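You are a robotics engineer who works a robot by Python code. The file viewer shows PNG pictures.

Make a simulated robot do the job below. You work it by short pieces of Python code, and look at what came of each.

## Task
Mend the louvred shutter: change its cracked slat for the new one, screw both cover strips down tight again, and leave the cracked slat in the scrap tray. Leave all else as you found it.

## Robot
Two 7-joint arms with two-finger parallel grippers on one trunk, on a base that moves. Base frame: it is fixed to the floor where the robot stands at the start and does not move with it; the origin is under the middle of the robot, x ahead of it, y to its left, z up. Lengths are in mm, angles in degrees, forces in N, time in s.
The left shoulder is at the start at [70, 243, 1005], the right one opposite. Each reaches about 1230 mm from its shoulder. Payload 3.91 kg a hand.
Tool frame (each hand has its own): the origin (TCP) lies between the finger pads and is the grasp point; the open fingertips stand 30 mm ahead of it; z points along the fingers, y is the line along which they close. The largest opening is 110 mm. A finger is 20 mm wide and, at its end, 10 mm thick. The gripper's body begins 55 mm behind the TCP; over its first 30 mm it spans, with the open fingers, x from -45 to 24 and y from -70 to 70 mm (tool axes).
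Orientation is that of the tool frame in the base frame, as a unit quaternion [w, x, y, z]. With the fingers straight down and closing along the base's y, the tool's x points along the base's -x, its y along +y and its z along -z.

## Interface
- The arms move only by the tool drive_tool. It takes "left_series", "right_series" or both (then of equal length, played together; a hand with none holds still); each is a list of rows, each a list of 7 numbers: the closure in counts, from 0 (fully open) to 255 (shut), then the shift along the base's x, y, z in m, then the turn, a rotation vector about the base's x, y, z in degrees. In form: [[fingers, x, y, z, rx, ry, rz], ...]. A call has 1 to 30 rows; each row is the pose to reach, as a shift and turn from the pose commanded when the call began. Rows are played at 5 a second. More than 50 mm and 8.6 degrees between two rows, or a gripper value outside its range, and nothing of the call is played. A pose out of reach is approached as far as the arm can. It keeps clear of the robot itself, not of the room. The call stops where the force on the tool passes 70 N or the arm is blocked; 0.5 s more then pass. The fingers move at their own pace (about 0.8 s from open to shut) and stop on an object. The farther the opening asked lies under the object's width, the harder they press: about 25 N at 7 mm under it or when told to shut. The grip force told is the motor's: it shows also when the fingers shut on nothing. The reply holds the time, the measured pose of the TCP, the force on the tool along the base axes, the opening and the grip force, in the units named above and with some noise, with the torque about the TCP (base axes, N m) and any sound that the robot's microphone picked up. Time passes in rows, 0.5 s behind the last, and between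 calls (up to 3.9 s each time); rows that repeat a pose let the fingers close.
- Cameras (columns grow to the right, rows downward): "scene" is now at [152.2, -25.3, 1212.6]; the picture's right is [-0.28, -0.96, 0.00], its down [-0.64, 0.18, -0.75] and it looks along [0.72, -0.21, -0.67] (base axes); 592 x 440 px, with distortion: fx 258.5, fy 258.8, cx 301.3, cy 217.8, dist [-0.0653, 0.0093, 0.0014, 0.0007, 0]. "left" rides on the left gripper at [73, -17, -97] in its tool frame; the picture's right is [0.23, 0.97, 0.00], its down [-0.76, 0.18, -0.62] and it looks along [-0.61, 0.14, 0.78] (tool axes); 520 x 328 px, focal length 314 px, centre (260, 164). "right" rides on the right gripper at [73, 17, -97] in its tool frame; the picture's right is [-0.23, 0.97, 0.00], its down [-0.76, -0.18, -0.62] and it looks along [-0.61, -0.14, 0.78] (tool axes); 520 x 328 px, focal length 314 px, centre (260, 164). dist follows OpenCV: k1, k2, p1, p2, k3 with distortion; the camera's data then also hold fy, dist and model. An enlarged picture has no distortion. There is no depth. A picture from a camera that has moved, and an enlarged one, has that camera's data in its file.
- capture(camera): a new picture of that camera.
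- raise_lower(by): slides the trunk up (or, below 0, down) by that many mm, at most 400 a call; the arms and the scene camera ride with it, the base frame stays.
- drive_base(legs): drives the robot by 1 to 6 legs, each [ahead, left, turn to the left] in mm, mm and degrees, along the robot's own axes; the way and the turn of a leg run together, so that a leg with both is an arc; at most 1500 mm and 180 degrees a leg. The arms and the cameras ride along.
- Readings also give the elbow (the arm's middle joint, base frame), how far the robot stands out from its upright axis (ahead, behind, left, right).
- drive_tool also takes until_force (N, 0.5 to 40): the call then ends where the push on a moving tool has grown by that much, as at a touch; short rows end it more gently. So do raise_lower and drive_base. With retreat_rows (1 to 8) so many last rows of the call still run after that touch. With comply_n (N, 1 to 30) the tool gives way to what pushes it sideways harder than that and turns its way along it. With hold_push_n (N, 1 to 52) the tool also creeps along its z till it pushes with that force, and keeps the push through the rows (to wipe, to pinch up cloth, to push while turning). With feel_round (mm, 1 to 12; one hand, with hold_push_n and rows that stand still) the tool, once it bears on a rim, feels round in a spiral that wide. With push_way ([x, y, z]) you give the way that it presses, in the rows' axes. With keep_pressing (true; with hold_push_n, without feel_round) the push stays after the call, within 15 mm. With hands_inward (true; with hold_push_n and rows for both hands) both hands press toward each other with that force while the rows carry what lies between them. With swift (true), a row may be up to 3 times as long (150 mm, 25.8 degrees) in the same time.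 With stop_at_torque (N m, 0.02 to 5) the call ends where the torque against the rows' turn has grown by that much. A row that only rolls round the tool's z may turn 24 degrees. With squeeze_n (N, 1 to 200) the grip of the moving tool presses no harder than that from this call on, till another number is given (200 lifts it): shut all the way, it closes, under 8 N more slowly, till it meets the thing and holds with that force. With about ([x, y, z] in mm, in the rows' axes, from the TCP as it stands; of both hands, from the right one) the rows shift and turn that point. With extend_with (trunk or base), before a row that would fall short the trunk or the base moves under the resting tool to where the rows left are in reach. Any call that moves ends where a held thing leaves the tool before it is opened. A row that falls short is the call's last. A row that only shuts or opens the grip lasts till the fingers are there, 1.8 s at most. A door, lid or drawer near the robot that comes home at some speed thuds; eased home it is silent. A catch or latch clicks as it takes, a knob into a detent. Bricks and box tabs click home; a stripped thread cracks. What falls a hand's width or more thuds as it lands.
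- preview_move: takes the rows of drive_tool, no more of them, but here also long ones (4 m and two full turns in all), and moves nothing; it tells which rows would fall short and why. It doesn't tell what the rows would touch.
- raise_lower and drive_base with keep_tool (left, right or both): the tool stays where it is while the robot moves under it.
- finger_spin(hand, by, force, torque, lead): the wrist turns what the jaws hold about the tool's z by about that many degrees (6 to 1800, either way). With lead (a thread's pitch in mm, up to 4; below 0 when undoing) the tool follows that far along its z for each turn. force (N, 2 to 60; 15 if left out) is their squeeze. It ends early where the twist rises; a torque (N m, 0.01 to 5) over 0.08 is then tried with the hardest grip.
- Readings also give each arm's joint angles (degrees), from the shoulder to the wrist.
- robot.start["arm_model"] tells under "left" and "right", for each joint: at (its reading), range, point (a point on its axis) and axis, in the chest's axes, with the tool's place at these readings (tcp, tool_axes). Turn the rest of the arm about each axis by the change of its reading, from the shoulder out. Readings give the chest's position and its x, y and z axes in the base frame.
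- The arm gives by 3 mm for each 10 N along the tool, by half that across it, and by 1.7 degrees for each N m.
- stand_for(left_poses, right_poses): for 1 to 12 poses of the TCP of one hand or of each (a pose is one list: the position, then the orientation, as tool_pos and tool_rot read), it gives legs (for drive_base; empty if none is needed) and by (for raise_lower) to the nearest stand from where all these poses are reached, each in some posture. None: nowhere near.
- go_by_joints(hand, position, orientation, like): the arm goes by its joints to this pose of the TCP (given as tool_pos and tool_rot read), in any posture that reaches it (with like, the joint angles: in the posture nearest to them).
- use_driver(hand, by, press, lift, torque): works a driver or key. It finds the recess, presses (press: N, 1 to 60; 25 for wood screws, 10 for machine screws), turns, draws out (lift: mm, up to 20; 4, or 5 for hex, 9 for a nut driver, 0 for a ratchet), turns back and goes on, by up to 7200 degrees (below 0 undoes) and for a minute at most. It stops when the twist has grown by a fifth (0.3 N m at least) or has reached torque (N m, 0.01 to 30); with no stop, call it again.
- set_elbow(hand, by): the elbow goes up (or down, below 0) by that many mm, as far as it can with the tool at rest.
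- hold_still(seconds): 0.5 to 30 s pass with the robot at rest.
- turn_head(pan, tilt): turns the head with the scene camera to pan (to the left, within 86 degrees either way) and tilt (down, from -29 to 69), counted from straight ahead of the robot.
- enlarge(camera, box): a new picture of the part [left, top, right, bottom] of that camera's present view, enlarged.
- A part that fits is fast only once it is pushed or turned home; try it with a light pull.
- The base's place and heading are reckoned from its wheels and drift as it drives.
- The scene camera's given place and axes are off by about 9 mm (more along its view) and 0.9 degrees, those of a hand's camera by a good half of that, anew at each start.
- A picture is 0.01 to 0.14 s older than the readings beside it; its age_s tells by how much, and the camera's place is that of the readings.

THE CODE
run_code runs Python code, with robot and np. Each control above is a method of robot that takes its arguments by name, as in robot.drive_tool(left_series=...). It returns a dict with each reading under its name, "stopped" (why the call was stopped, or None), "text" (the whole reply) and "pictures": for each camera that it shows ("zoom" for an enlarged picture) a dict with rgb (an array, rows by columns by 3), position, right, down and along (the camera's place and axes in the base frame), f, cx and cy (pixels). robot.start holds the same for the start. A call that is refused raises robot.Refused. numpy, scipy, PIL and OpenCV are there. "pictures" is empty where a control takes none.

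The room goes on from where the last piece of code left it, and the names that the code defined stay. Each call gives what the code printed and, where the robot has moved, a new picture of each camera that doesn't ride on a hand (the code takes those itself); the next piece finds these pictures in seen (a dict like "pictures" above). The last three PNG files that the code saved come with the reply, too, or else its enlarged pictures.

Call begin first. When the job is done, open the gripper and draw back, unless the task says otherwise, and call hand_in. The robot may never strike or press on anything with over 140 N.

Request:
begin()

```text
The code runs in /workdir/runs/start0.
t: 0.0
left_tool_pos: [706.9, 329.5, 965.8]
left_tool_rot: [-0.001, 0.0, 1.0, 0.0]
left_wrist_force: [0.9, 0.6, -0.2]
left_torque: [0.02, 0.0, 0.0]
left_finger_gap: 110.1
left_grasp_force: 0.1
left_joint angles: [76.4, 55.2, -54.3, 111.0, 91.0, -115.3, 53.5]
left_elbow: [399.0, 670.1, 947.1]
right_tool_pos: [846.9, -262.8, 932.1]
right_tool_rot: [0.0, 0.0, 1.0, 0.0]
right_wrist_force: [-0.2, 0.1, -0.5]
right_torque: [0.01, 0.05, -0.04]
right_finger_gap: 110.0
right_grasp_force: 0.1
right_joint angles: [81.7, 42.4, -64.1, 92.0, -96.2, 110.0, -133.0]
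right_elbow: [490.7, -582.8, 959.6]
trunk travel left (down, up): [-450.0, 490.0]
robot x, y, heading: [-2.5, -1.3, -0.1]
stands out: [912.0, 270.0, 768.0, 679.0]
chest position: [8.8, 0.2, 1004.7]
chest axes: [[1.0, 0.0, -0.01], [0.0, 1.0, -0.0006], [0.01, 0.0006, 1.0]]
head pan, tilt: [-16.1, 41.3]
at 0 s; pictures: scene
```

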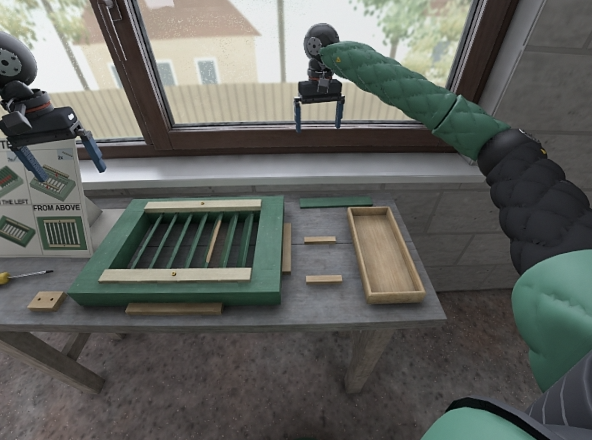

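```python
from PIL import Image
print(robot.start.keys())
print(robot.start['arm_model'])
def sv(p,name,scale=1):
    im=Image.fromarray(p['rgb'])
    if scale!=1: im=im.resize((int(im.width*scale),int(im.height*scale)),Image.LANCZOS)
    im.save(name)
r=robot.enlarge(camera='scene',box=[60,170,320,330]); sv(r['pictures']['zoom'],'a.png')
print({k:v for k,v in r['pictures']['zoom'].items() if k!='rgb'}, r['pictures']['zoom']['rgb'].shape)
r=robot.capture(camera='left'); sv(r['pictures']['left'],'b.png',2)
r=robot.capture(camera='right'); sv(r['pictures']['right'],'c.png',2)
print(r['text'])
```

```text
dict_keys(['stopped', 'text', 't', 'left_tool_pos', 'left_tool_rot', 'left_wrist_force', 'left_torque', 'left_finger_gap', 'left_grasp_force', 'left_joint angles', 'left_elbow', 'right_tool_pos', 'right_tool_rot', 'right_wrist_force', 'right_torque', 'right_finger_gap', 'right_grasp_force', 'right_joint angles', 'right_elbow', 'trunk travel left (down, up)', 'robot x, y, heading', 'stands out', 'chest position', 'chest axes', 'head pan, tilt', 'pictures', 'arm_model'])
{'left': {'at': [76.44, 55.24, -54.3, 111.03, 90.97, -115.28, 53.49], 'range': [[-66.0, 170.0], [-23.0, 147.0], [-147.0, 147.0], [2.0, 144.0], [-164.0, 164.0], [-115.0, 115.0], [-172.0, 172.0]], 'point': [[60.0, 155.2, 1.5], [60.0, 241.8, 1.5], [150.1, 375.1, -19.2], [389.4, 669.0, -52.0], [503.7, 575.1, 18.9], [683.6, 328.2, 167.0], [684.6, 328.3, 112.0]], 'axis': [[0.0, -1.0, -0.0006], [0.2248, -0.0006, 0.9744], [-0.5556, -0.8216, 0.1276], [0.2846, -0.3322, -0.8992], [-0.5298, 0.7273, -0.4363], [-0.8036, -0.5949, -0.0158], [-0.0189, -0.0011, 0.9998]], 'slides': [False, False, False, False, False, False, False], 'tcp': [687.2, 328.4, -23.0], 'tool_axes': [[-0.9998, 0.0001, -0.0189], [0.0, 1.0, 0.0011], [0.0189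, 0.0011, -0.9998]]}, 'right': {'at': [81.68, 42.39, -64.06, 91.97, -96.24, 110.04, -132.98], 'range': [[-66.0, 170.0], [-23.0, 147.0], [-147.0, 147.0], [2.0, 144.0], [-164.0, 164.0], [-115.0, 115.0], [-172.0, 172.0]], 'point': [[60.0, -156.5, 1.2], [60.0, -243.2, 1.2], [178.7, -352.5, -15.0], [480.3, -583.0, -39.9], [609.6, -497.5, 13.6], [824.8, -264.3, 134.2], [825.9, -264.3, 79.2]], 'axis': [[0.0, -1.0, -0.0006], [-0.1349, 0.0006, -0.9909], [0.7319, -0.674, -0.1001], [-0.1709, -0.3237, 0.9306], [0.6341, 0.6868, 0.3553], [-0.7311, 0.6821, -0.0138], [0.0193, 0.0005, -0.9998]], 'slides': [False, False, False, False, False, False, False], 'tcp': [828.5, -264.3, -55.7], 'tool_axes': [[-0.9998, 0.0006, -0.0193], [0.0006, 1.0, 0.0005], [0.0193, 0.0005, -0.9998]]}}
{'position': array([ 152.2,  -25.3, 1212.6]), 'right': array([-0.2776, -0.9607,  0.0034]), 'down': array([-0.6411,  0.1826, -0.7454]), 'along': array([ 0.7155, -0.2091, -0.6666]), 'f': 551.8, 'cx': 551.6, 'cy': 149.0, 'age_s': 0.03} (444, 592, 3)
taken
at 0 s; pictures: a.png, b.png, c.png
```

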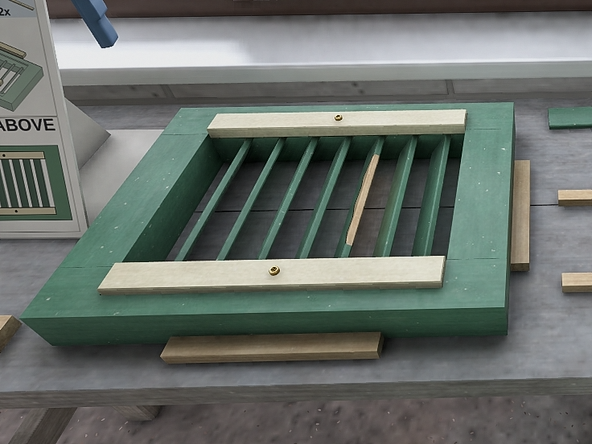

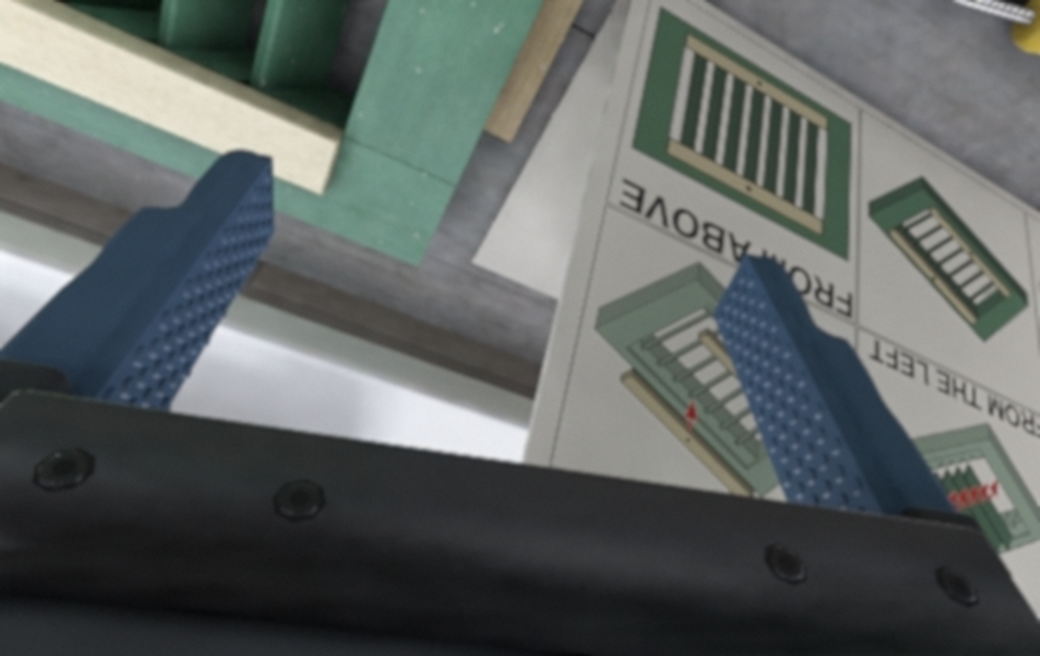

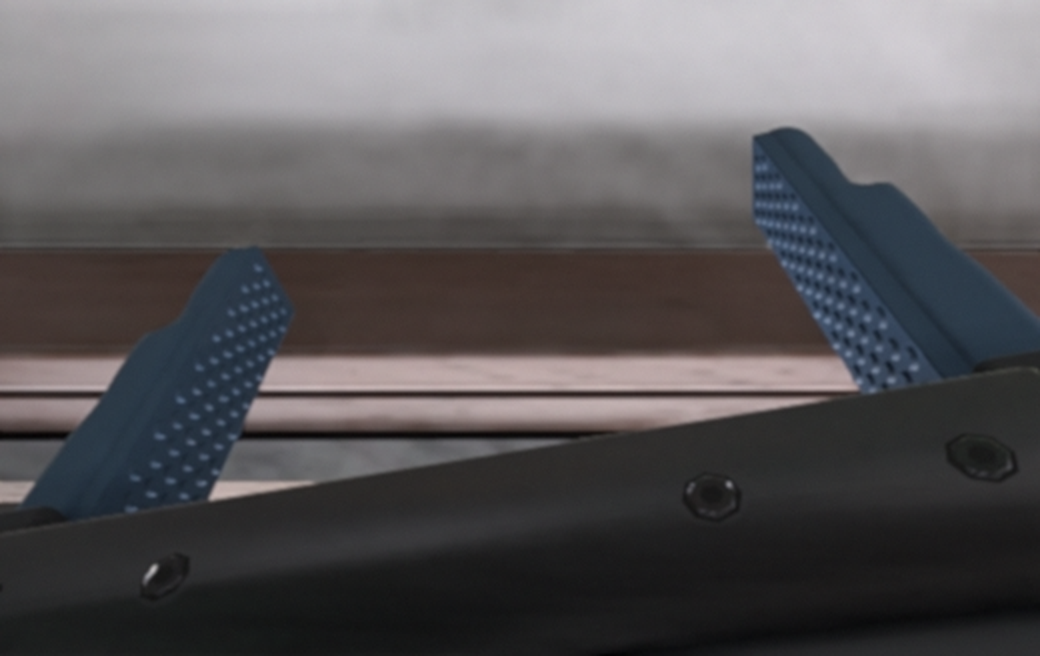

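```python
r=robot.turn_head(pan=22,tilt=42); print(r['text'])
r=robot.capture(camera='scene'); p=r['pictures']['scene']; sv(p,'a.png',2)
print({k:v for k,v in p.items() if k!='rgb'})
```

```text
t: 1.4
left_tool_pos: [706.7, 329.5, 966.1]
left_tool_rot: [-0.001, 0.0, 1.0, 0.0]
left_wrist_force: [0.0, 0.9, 0.7]
left_torque: [0.0, 0.04, -0.03]
left_finger_gap: 110.1
left_grasp_force: 0.1
left_joint angles: [76.5, 55.2, -54.3, 111.0, 91.0, -115.3, 53.5]
left_elbow: [399.0, 670.1, 947.1]
right_tool_pos: [846.8, -262.9, 931.7]
right_tool_rot: [-0.001, 0.0, 1.0, -0.001]
right_wrist_force: [-0.1, 0.5, -0.8]
right_torque: [0.0, 0.0, 0.0]
right_finger_gap: 110.0
right_grasp_force: 0.0
right_joint angles: [81.7, 42.4, -64.1, 92.0, -96.2, 110.1, -133.0]
right_elbow: [490.7, -582.8, 959.6]
trunk travel left (down, up): [-450.0, 490.0]
robot x, y, heading: [-2.5, -1.3, -0.1]
stands out: [912.0, 270.0, 768.0, 679.0]
chest position: [8.8, 0.2, 1004.7]
chest axes: [[1.0, 0.0, -0.01], [0.0, 1.0, -0.0007], [0.01, 0.0007, 1.0]]
head pan, tilt: [21.9, 42.0]
{'position': array([ 148.5,   35.6, 1211.5]), 'right': array([ 0.3735, -0.9276, -0.0031]), 'down': array([-0.6276, -0.2502, -0.7373]), 'along': array([ 0.6831,  0.2773, -0.6756]), 'f': 258.5, 'cx': 301.3, 'cy': 217.8, 'fy': 258.8, 'dist': array([-0.0653,  0.0093,  0.0014,  0.0007,  0.    ]), 'model': 'radial', 'age_s': 0.043}
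at 1 s; pictures: scene, a.png
```

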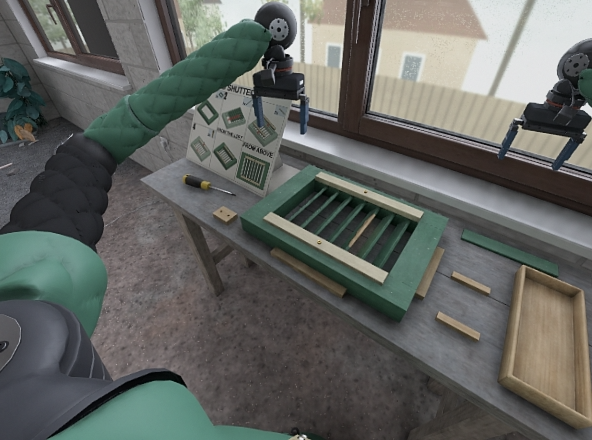

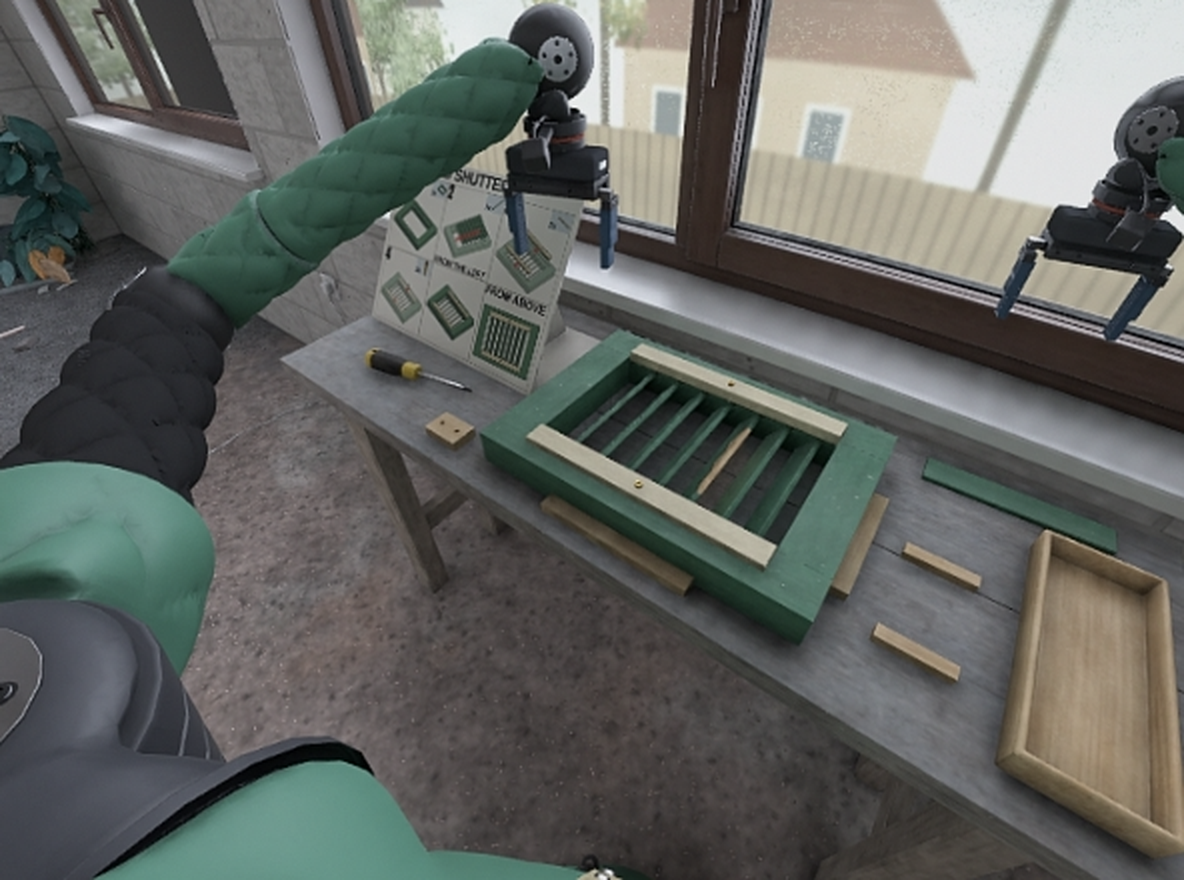

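```python
from scipy.spatial.transform import Rotation as Rot
import cv2, time
np.set_printoptions(precision=2,suppress=True)
S={'r':r}
def q2R(q): return Rot.from_quat([q[1],q[2],q[3],q[0]])
def R2q(R):
    q=R.as_quat(); return [float(q[3]),float(q[0]),float(q[1]),float(q[2])]
def upd(r):
    if 'left_tool_pos' in r: S['r']=r
    return r
r=upd(robot.hold_still(seconds=0.5))
GR={'left':0,'right':0}
def pos(h): return np.array(S['r'][h+'_tool_pos'],float)
def rot(h): return q2R(S['r'][h+'_tool_rot'])
def brief(h,r=None):
    r=r or S['r']
    R=q2R(r[h+'_tool_rot']).as_matrix()
    print(h,'t',r['t'],'pos',r[h+'_tool_pos'],'z',R[:,2].round(3).tolist(),'y',R[:,1].round(3).tolist(),'F',r[h+'_wrist_force'],'T',r[h+'_torque'],'gap',r[h+'_finger_gap'],'gf',r[h+'_grasp_force'],'stop',r['stopped'])
def mkrows(dp,drv,g,step=40,astep=7,n=None):
    dp=np.array(dp,float); drv=np.array(drv,float)
    if n is None: n=int(max(1,np.ceil(np.linalg.norm(dp)/step),np.ceil(np.linalg.norm(drv)/astep)))
    return [[g]+list(dp*(i+1)/n/1000)+list(drv*(i+1)/n) for i in range(n)]
def drive(h,rows,**kw):
    r=upd(robot.drive_tool(**{h+'_series':[[float(x) for x in row] for row in rows]},**kw)); return r
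def rel(h,dp=(0,0,0),drv=(0,0,0),g=None,step=40,astep=7,n=None,hold=0,quiet=False,**kw):
    if g is not None: GR[h]=g
    rows=mkrows(dp,drv,GR[h],step,astep,n)
    rows+= [rows[-1]]*hold
    assert len(rows)<=30,len(rows)
    r=drive(h,rows,**kw)
    if not quiet: brief(h)
    return r
def goto(h,p=None,R=None,g=None,step=40,astep=7,quiet=False,**kw):
    p=pos(h) if p is None else np.array(p,float)
    R=rot(h) if R is None else R
    for it in range(5):
        dp=p-pos(h); drv=(R*rot(h).inv()).as_rotvec(degrees=True)
        n=max(1,np.ceil(np.linalg.norm(dp)/step),np.ceil(np.linalg.norm(drv)/astep))
        if n>29:
            r=rel(h,dp*28/n,drv*28/n,g,step,astep,quiet=True,**kw)
            if r['stopped']: break
        else:
            r=rel(h,dp,drv,g,step,astep,quiet=True,**kw); break
    if not quiet: brief(h)
    return r
def frame(z,y):
    z=np.array(z,float); z/=np.linalg.norm(z); y=np.array(y,float); y-=z*(y@z); y/=np.linalg.norm(y)
    return Rot.from_matrix(np.c_[np.cross(y,z),y,z])
def prev(h,p,R):
    dp=np.array(p)-pos(h); drv=(R*rot(h).inv()).as_rotvec(degrees=True)
    r=robot.preview_move(**{h+'_series':[[float(x) for x in row] for row in mkrows(dp,drv,GR[h],step=100,astep=15)]}); print(r['text']); return r
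def ray(p,u,v):
    fy=p.get('fy',p['f'])
    if 'dist' in p:
        K=np.array([[p['f'],0,p['cx']],[0,fy,p['cy']],[0,0,1]])
        x,y=cv2.undistortPoints(np.array([[[u,v]]],float),K,np.array(p['dist'],float))[0,0]
    else: x,y=(u-p['cx'])/p['f'],(v-p['cy'])/fy
    d=np.array(p['along'])+x*np.array(p['right'])+y*np.array(p['down'])
    return np.array(p['position'],float),d/np.linalg.norm(d)
def onz(p,u,v,z):
    o,d=ray(p,u,v); return o+d*(z-o[2])/d[2]
def proj(p,X):
    d=np.array(X,float)-p['position']; c=np.array([d@p['right'],d@p['down'],d@p['along']])
    x,y=c[0]/c[2],c[1]/c[2]
    if 'dist' in p:
        k1,k2,p1,p2,k3=p['dist']; r2=x*x+y*y; k=1+k1*r2+k2*r2*r2+k3*r2**3
        x,y=x*k+2*p1*x*y+p2*(r2+2*x*x), y*k+p1*(r2+2*y*y)+2*p2*x*y
    return np.array([p['cx']+p['f']*x,p['cy']+p.get('fy',p['f'])*y])
def tri(obs):
    A=np.zeros((3,3));b=np.zeros(3);rs=[]
    for p,u,v in obs:
        o,d=ray(p,u,v); M=np.eye(3)-np.outer(d,d); A+=M;b+=M@o; rs.append((o,M))
    X=np.linalg.solve(A,b); return X,[round(float(np.linalg.norm(M@(X-o))),2) for o,M in rs]
P={}
def cap(cam,key,name=None,scale=2):
    p=robot.capture(camera=cam)['pictures'][cam]; P[key]=p
    if name: sv(p,name,scale)
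    return p
def zoom(cam,box,key,name=None,scale=1):
    p=robot.enlarge(camera=cam,box=[int(b) for b in box])['pictures']['zoom']; P[key]=p
    if name: sv(p,name,scale)
    return p
DOWN=frame([0,0,-1],[0,1,0])
goto('left',[560,170,1080])
goto('right',[650,-300,1000])
zoom('scene',[170,70,310,205],'card','a.png',2)
cap('left','l1','b.png'); cap('right','r1','c.png')
```

```text
left t 4.4 pos [558.6, 168.6, 1081.2] z [-0.002, 0.0, -1.0] y [0.0, 1.0, 0.0] F [0.6, 0.0, -0.5] T [0.02, -0.02, 0.0] gap 110.1 gf 0.1 stop None
right t 6.7 pos [648.9, -299.9, 1003.2] z [-0.002, 0.0, -1.0] y [0.0, 1.0, 0.0] F [0.1, 0.6, 0.0] T [0.02, -0.04, 0.02] gap 110.0 gf 0.0 stop None
at 7 s; pictures: scene, a.png, b.png, c.png
```

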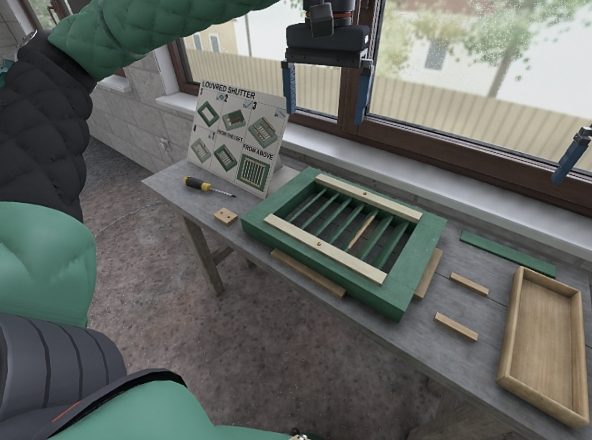

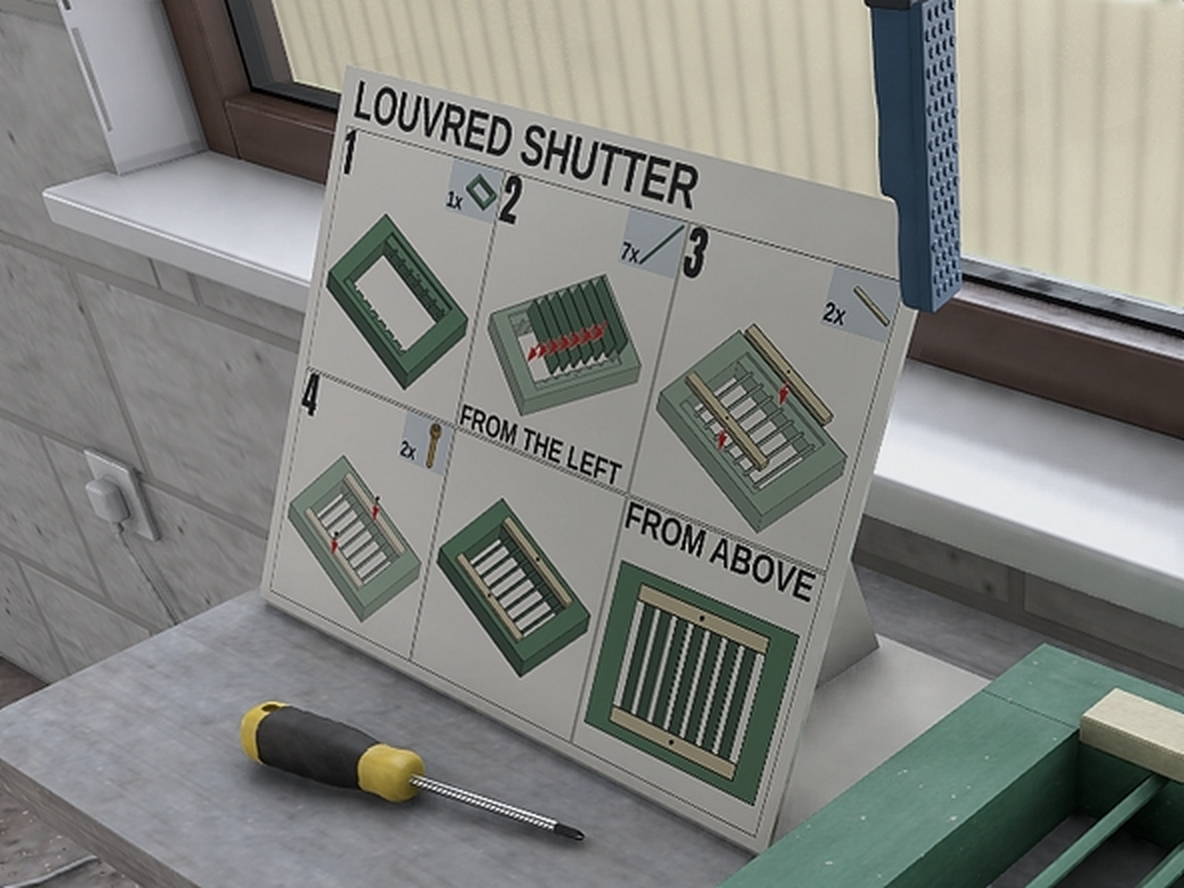

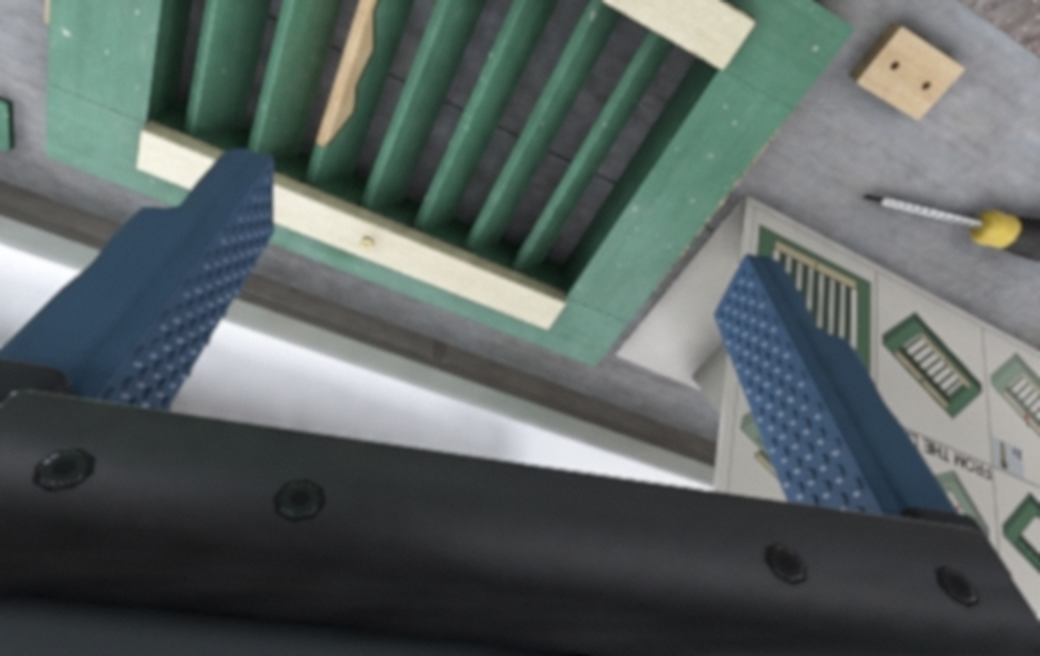

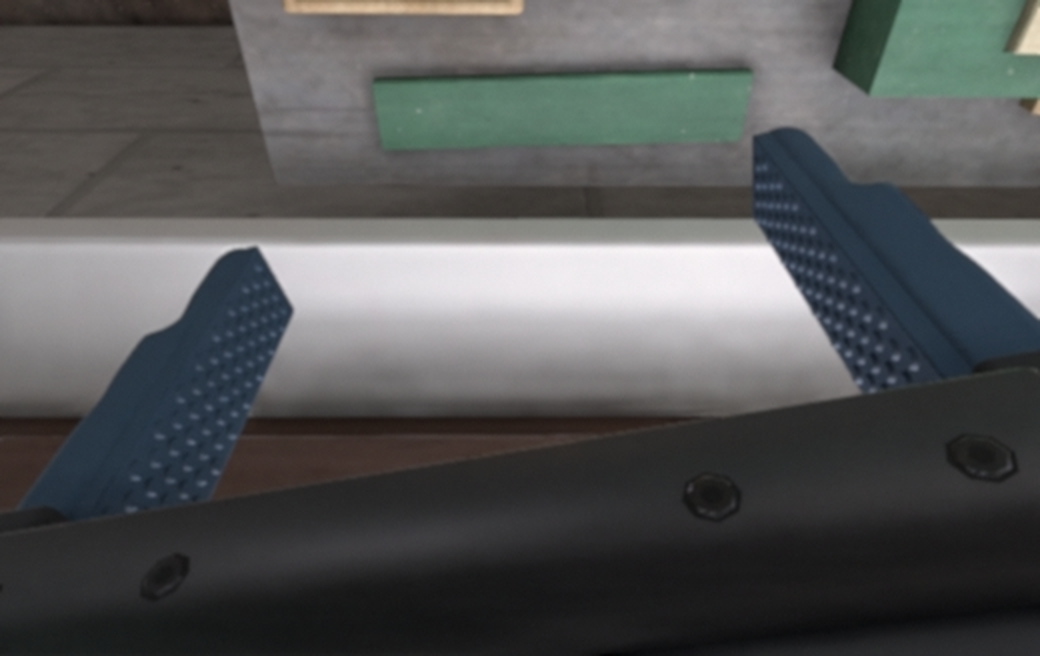

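```python
zoom('scene',[215,95,285,155],'card2','a.png',2)
zoom('scene',[185,125,255,185],'card3','b.png',2)
zoom('scene',[170,165,260,235],'tools','c.png',2)
```

```text
at 7 s; pictures: a.png, b.png, c.png
```

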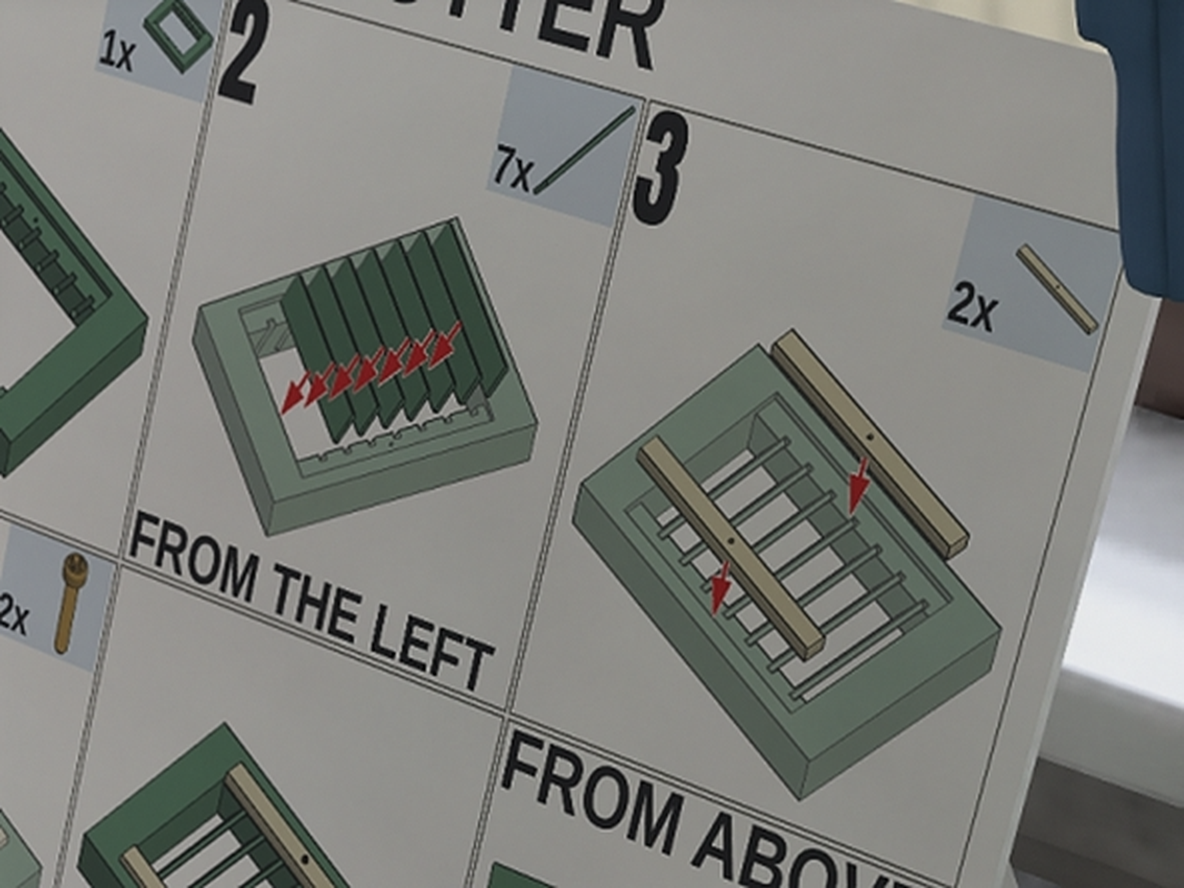

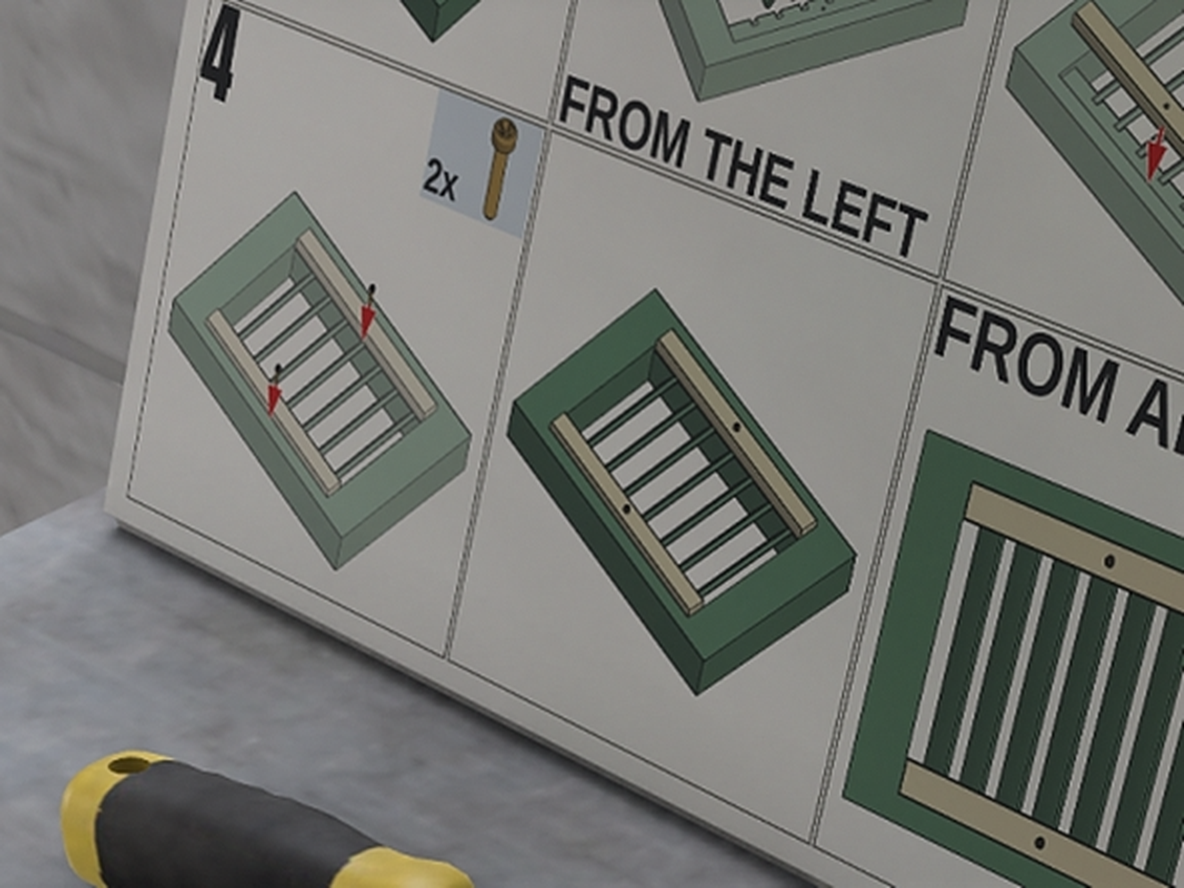

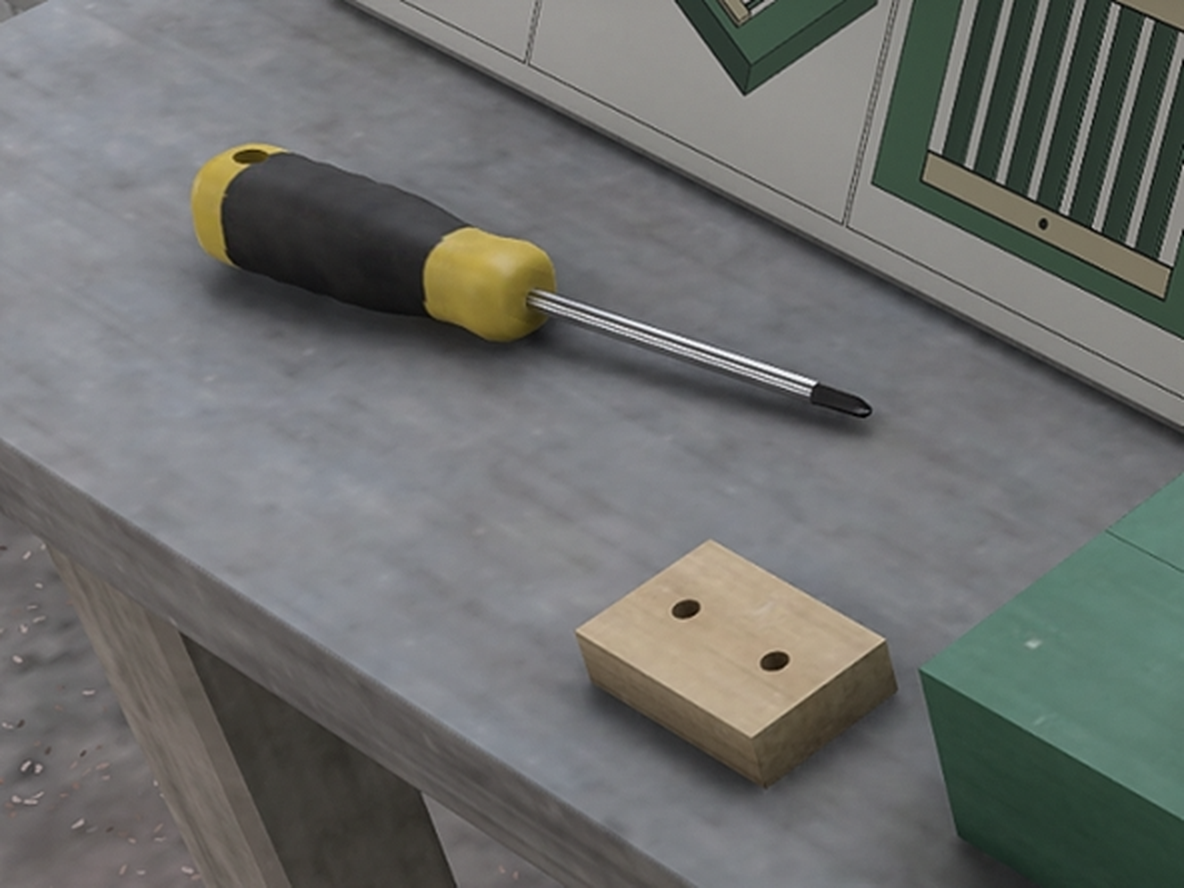

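```python
def o2(key,u,v,s=2): return (P[key],(u+0.5)/s-0.5,(v+0.5)/s-0.5)
print(tri([o2('tools',686,609),o2('l1',926,85)]))
print(tri([o2('tools',775,661),o2('l1',894,66)]))
print(tri([o2('tools',872,410),o2('l1',866,198)]))
print(tri([o2('tools',920,670),o2('l1',850,30)]))
r=upd(robot.turn_head(pan=-10,tilt=45))
cap('scene','s2','a.png',2)
zoom('scene',[290,170,490,320],'s2z','b.png',2)
zoom('scene',[90,160,330,320],'s2y','c.png',2)
```

```text
(array([553.42, 437.6 , 756.61]), [3.36, 3.36])
(array([547.93, 411.55, 754.46]), [3.3, 3.3])
(array([637.7 , 447.67, 749.1 ]), [5.41, 5.41])
(array([531.65, 358.54, 782.6 ]), [2.04, 2.04])
at 8 s; pictures: scene, a.png, b.png, c.png
```

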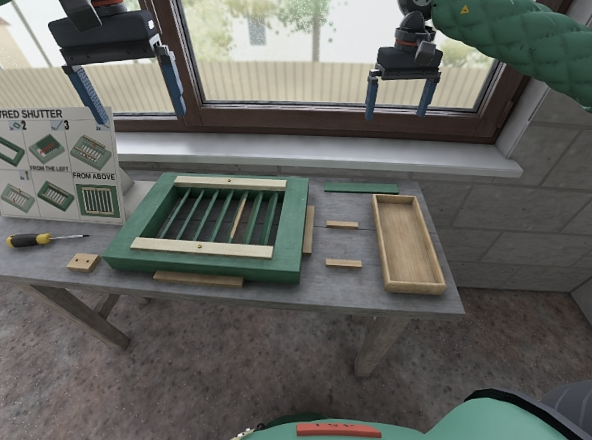

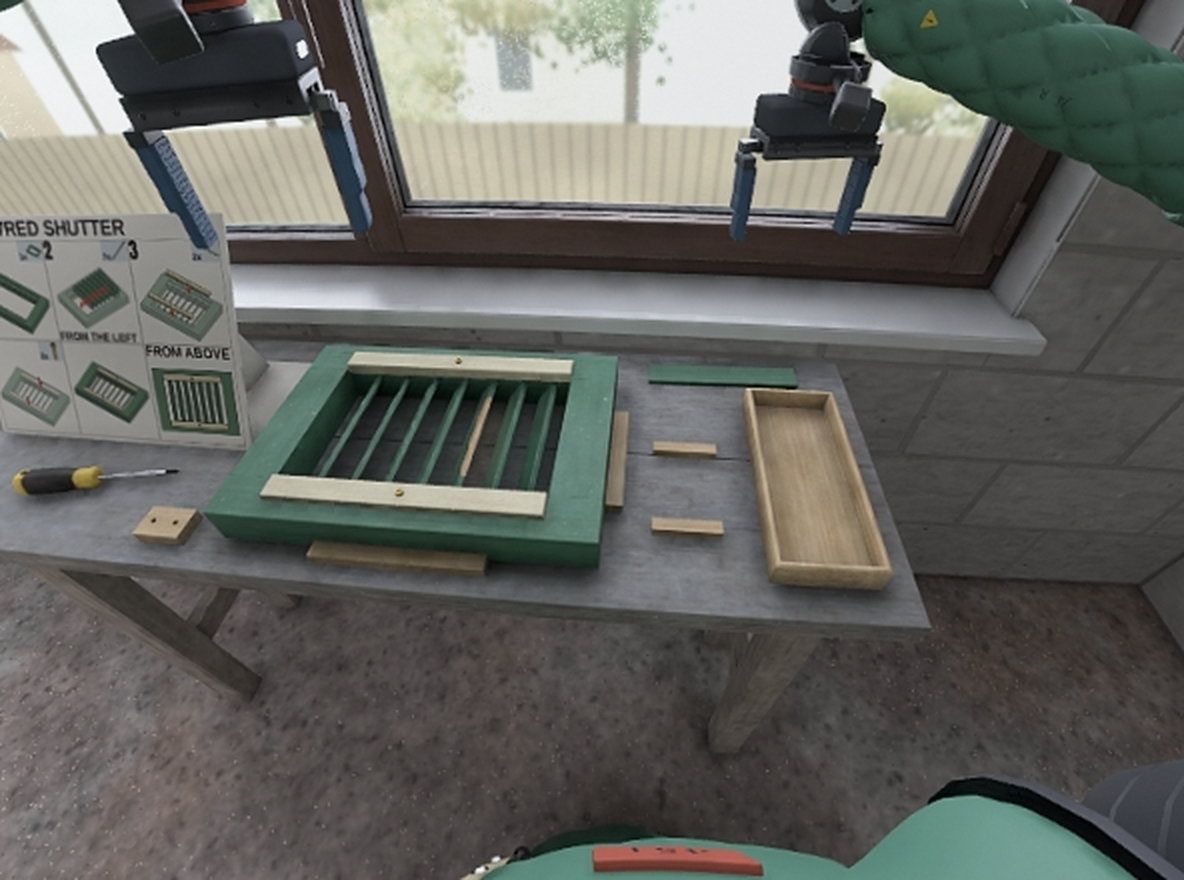

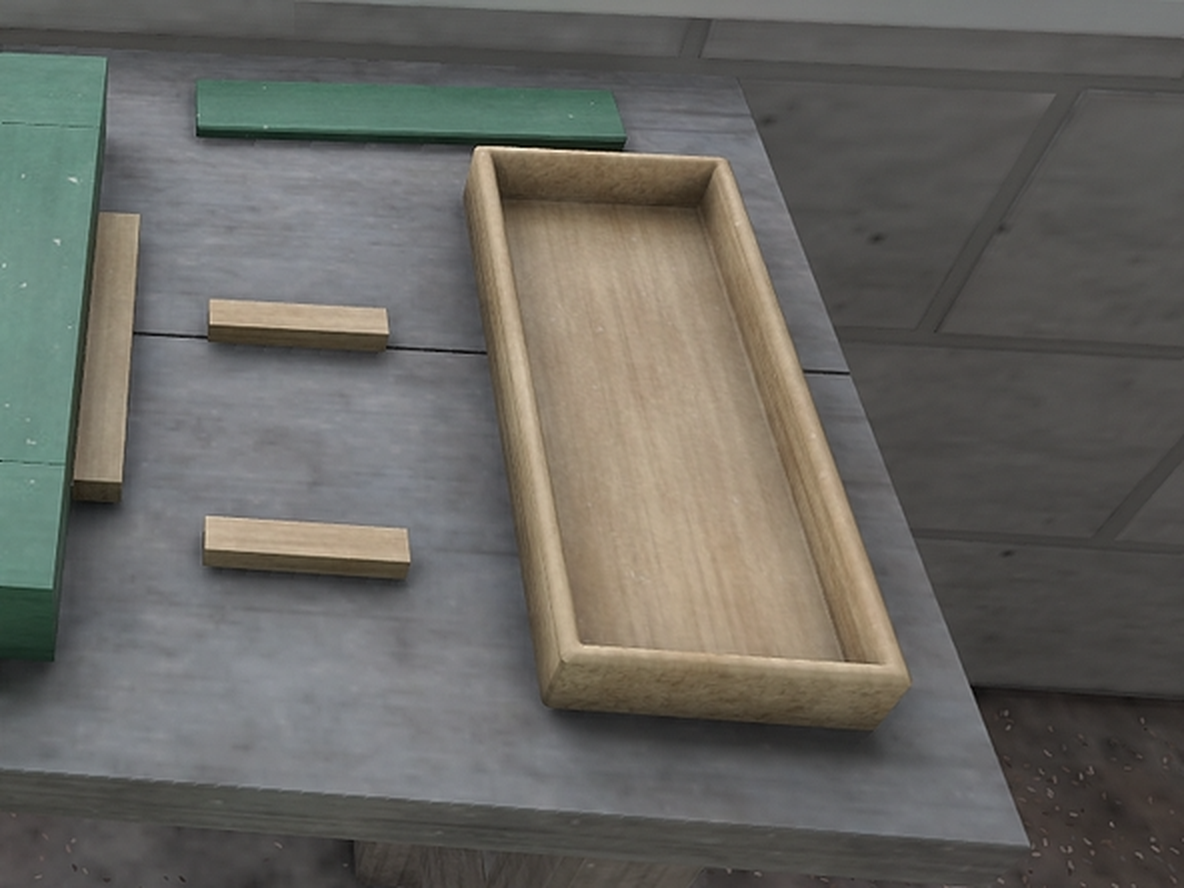

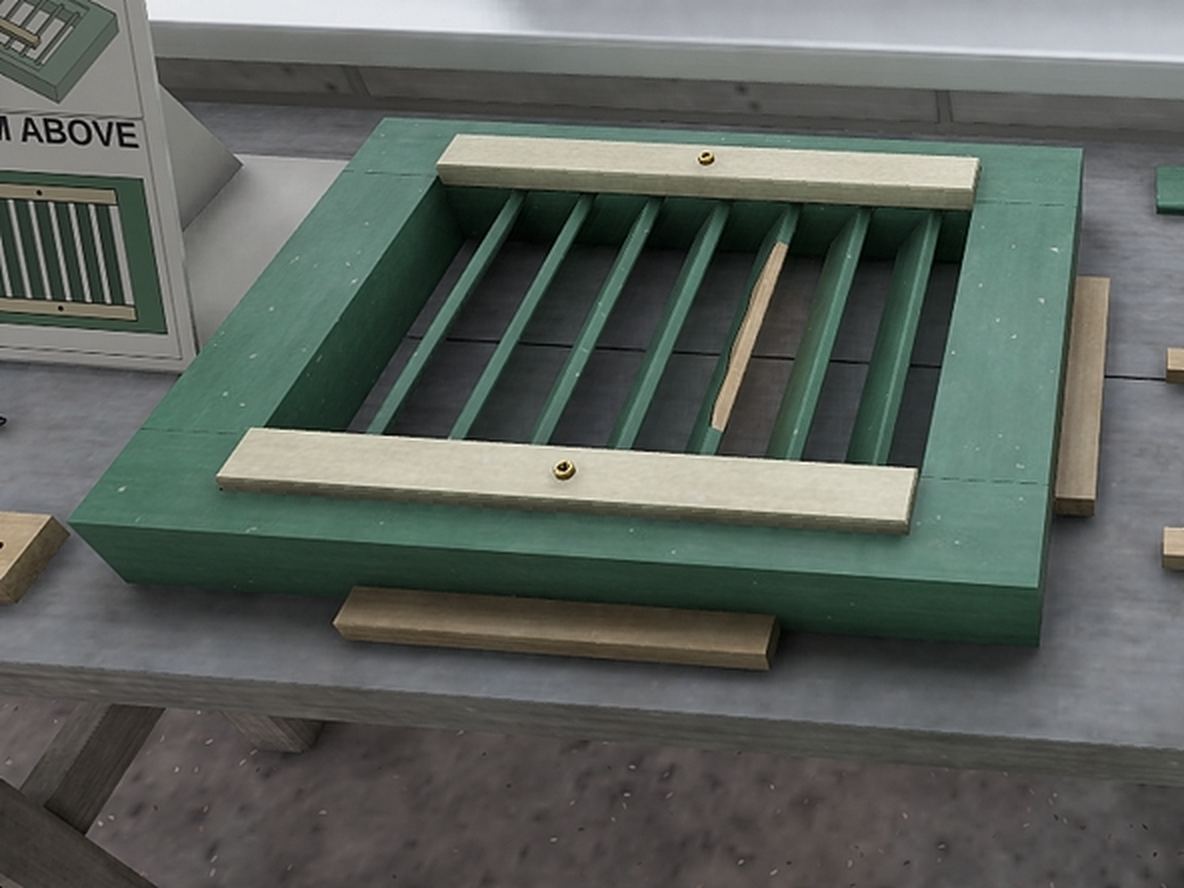

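```python
def oz(key,u,v,z,s=2): return onz(*o2(key,u,v,s),z)
for n,(u,v) in dict(FL=(70,521),FR=(1037,586),BR=(1083,148),BL=(384,118)).items(): print(n,oz('s2y',u,v,783))
for n,(u,v) in dict(sn=(564,467),sf=(706,157),n1=(217,477),n2=(908,519),n3=(918,468),n4=(250,428),f1=(438,164),f2=(975,188),f3=(980,158),f4=(456,134)).items(): print(n,oz('s2y',u,v,792))
for n,(u,v) in dict(a=(197,81),b=(612,91),c=(626,138),d=(196,126)).items(): print('slat',n,oz('s2z',u,v,745))
for n,(u,v) in dict(a=(210,299),b=(388,309),c=(205,516),d=(410,529)).items(): print('batten',n,oz('s2z',u,v,752))
for n,(u,v) in dict(a=(478,147),b=(728,160),c=(908,680),d=(562,660)).items(): print('tray',n,oz('s2z',u,v,770))
for n,(u,v) in dict(a=(738,78),b=(1028,846),c=(0,770)).items(): print('table',n,oz('s2z',u,v,740))
for n,(u,v) in dict(tip=(872,410),butt=(195,195),neck=(535,298)).items(): print('driver',n,oz('tools',u,v,752))
for n,(u,v) in dict(br=(765,855),bl=(262,595)).items(): print('card',n,oz('card',u,v,740))
```

```text
FL [528.32 344.74 783.  ]
FR [423.95 -60.56 783.  ]
BR [ 714.44 -137.09  783.  ]
BL [816.48 272.09 783.  ]
sn [514.23 134.75 792.  ]
sf [731.24  78.15 792.  ]
n1 [534.64 283.08 792.  ]
n2 [460.24 -11.4  792.  ]
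n3 [486.81 -18.29 792.  ]
n4 [561.85 276.76 792.  ]
f1 [750.71 226.97 792.  ]
f2 [676.98 -68.74 792.  ]
f3 [703.45 -75.12 792.  ]
f4 [778.64 221.62 792.  ]
slat a [ 736.   -189.46  745.  ]
slat b [ 691.18 -397.1   745.  ]
slat c [ 654.75 -387.77  745.  ]
slat d [ 700.55 -180.37  745.  ]
batten a [ 576.1  -156.14  752.  ]
batten b [ 556.96 -230.5   752.  ]
batten c [ 464.81 -126.55  752.  ]
batten d [ 445.62 -201.37  752.  ]
tray a [ 633.48 -297.23  770.  ]
tray b [ 604.79 -407.34  770.  ]
tray c [ 347.13 -337.55  770.  ]
tray d [ 374.19 -226.78  770.  ]
table a [ 695.91 -470.89  740.  ]
table b [ 298.5  -363.67  740.  ]
table c [382.92 -35.61 740.  ]
driver tip [632.8  438.21 752.  ]
driver butt [645.78 649.39 752.  ]
driver neck [640.71 540.12 752.  ]
card br [664.46 361.46 740.  ]
card bl [772.83 749.71 740.  ]
at 8 s; pictures: none, as the robot has not moved
```

```python
r=upd(robot.raise_lower(by=150)); brief('left'); brief('right')
goto('left',[450,450,1100])
goto('right',[480,0,950])
print(S['r']['right_joint angles'],S['r']['left_joint angles'],S['r']['chest position'])
def mosaic(cam,key,k=3,rows=(0,2),cols=None):
    # stitched enlarged picture: k x magnification
    tiles=[]
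    for j in range(*rows):
        for i in range(*(cols or (0,k))):
            box=[round(520*i/k),round(328*j/k),round(520*(i+1)/k),round(328*(j+1)/k)]
            tiles.append(robot.enlarge(camera=cam,box=box)['pictures']['zoom'])
    return tiles
t0=time.time()
T=mosaic('right','x'); print(time.time()-t0)
for t in T: print(t['rgb'].shape,t['f'],t['cx'],t['cy'],t['position'],t['along'])
p=cap('right','r2','a.png'); print({k:v for k,v in p.items() if k!='rgb'})
sv(T[1],'b.png',1)
```

```text
left t 10.5 pos [561.2, 168.5, 1229.2] z [-0.002, 0.0, -1.0] y [0.0, 1.0, 0.0] F [-0.2, 0.1, 0.3] T [0.02, -0.03, 0.0] gap 110.1 gf 0.1 stop None
right t 10.5 pos [649.5, -300.8, 1151.7] z [-0.002, 0.0, -1.0] y [0.0, 1.0, 0.0] F [-0.8, -0.1, -0.6] T [-0.01, -0.01, 0.04] gap 110.0 gf 0.1 stop None
left t 13.5 pos [446.4, 449.6, 1102.1] z [-0.002, -0.002, -1.0] y [-0.0, 1.0, -0.002] F [-0.4, 0.2, -0.2] T [0.0, 0.0, -0.01] gap 110.1 gf 0.1 stop None
right t 16.0 pos [480.9, 1.1, 949.5] z [-0.0, -0.004, -1.0] y [0.002, 1.0, -0.004] F [-0.4, 0.4, 0.3] T [-0.02, 0.03, -0.01] gap 110.0 gf 0.0 stop None
[84.0, 31.8, -86.1, 134.9, -93.4, 94.3, -77.2] [96.6, 91.5, -76.1, 138.0, 105.1, -103.6, 48.3] [8.9, 3.8, 1158.7]
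3.2087061405181885
(328, 520, 3) 942.5 781.5 492.9 [ 406.2   17.3 1049.6] [ 0.61 -0.14 -0.78]
(328, 520, 3) 937.1 260.0 490.1 [ 406.2   17.3 1049.6] [ 0.61 -0.14 -0.78]
(328, 520, 3) 942.5 -261.5 492.9 [ 406.2   17.3 1049.6] [ 0.61 -0.14 -0.78]
(328, 520, 3) 935.0 775.3 164.0 [ 406.2   17.3 1049.6] [ 0.61 -0.14 -0.78]
(328, 520, 3) 935.0 260.0 164.0 [ 406.2   17.3 1049.6] [ 0.61 -0.14 -0.78]
(328, 520, 3) 935.0 -255.3 164.0 [ 406.2   17.3 1049.6] [ 0.61 -0.14 -0.78]
{'position': array([ 406.2,   17.3, 1049.6]), 'right': array([ 0.23,  0.97, -0.  ]), 'down': array([ 0.76, -0.18,  0.62]), 'along': array([ 0.61, -0.14, -0.78]), 'f': 313.6, 'cx': 260.0, 'cy': 164.0, 'age_s': 0.039}
at 16 s; pictures: scene, a.png, b.png
```

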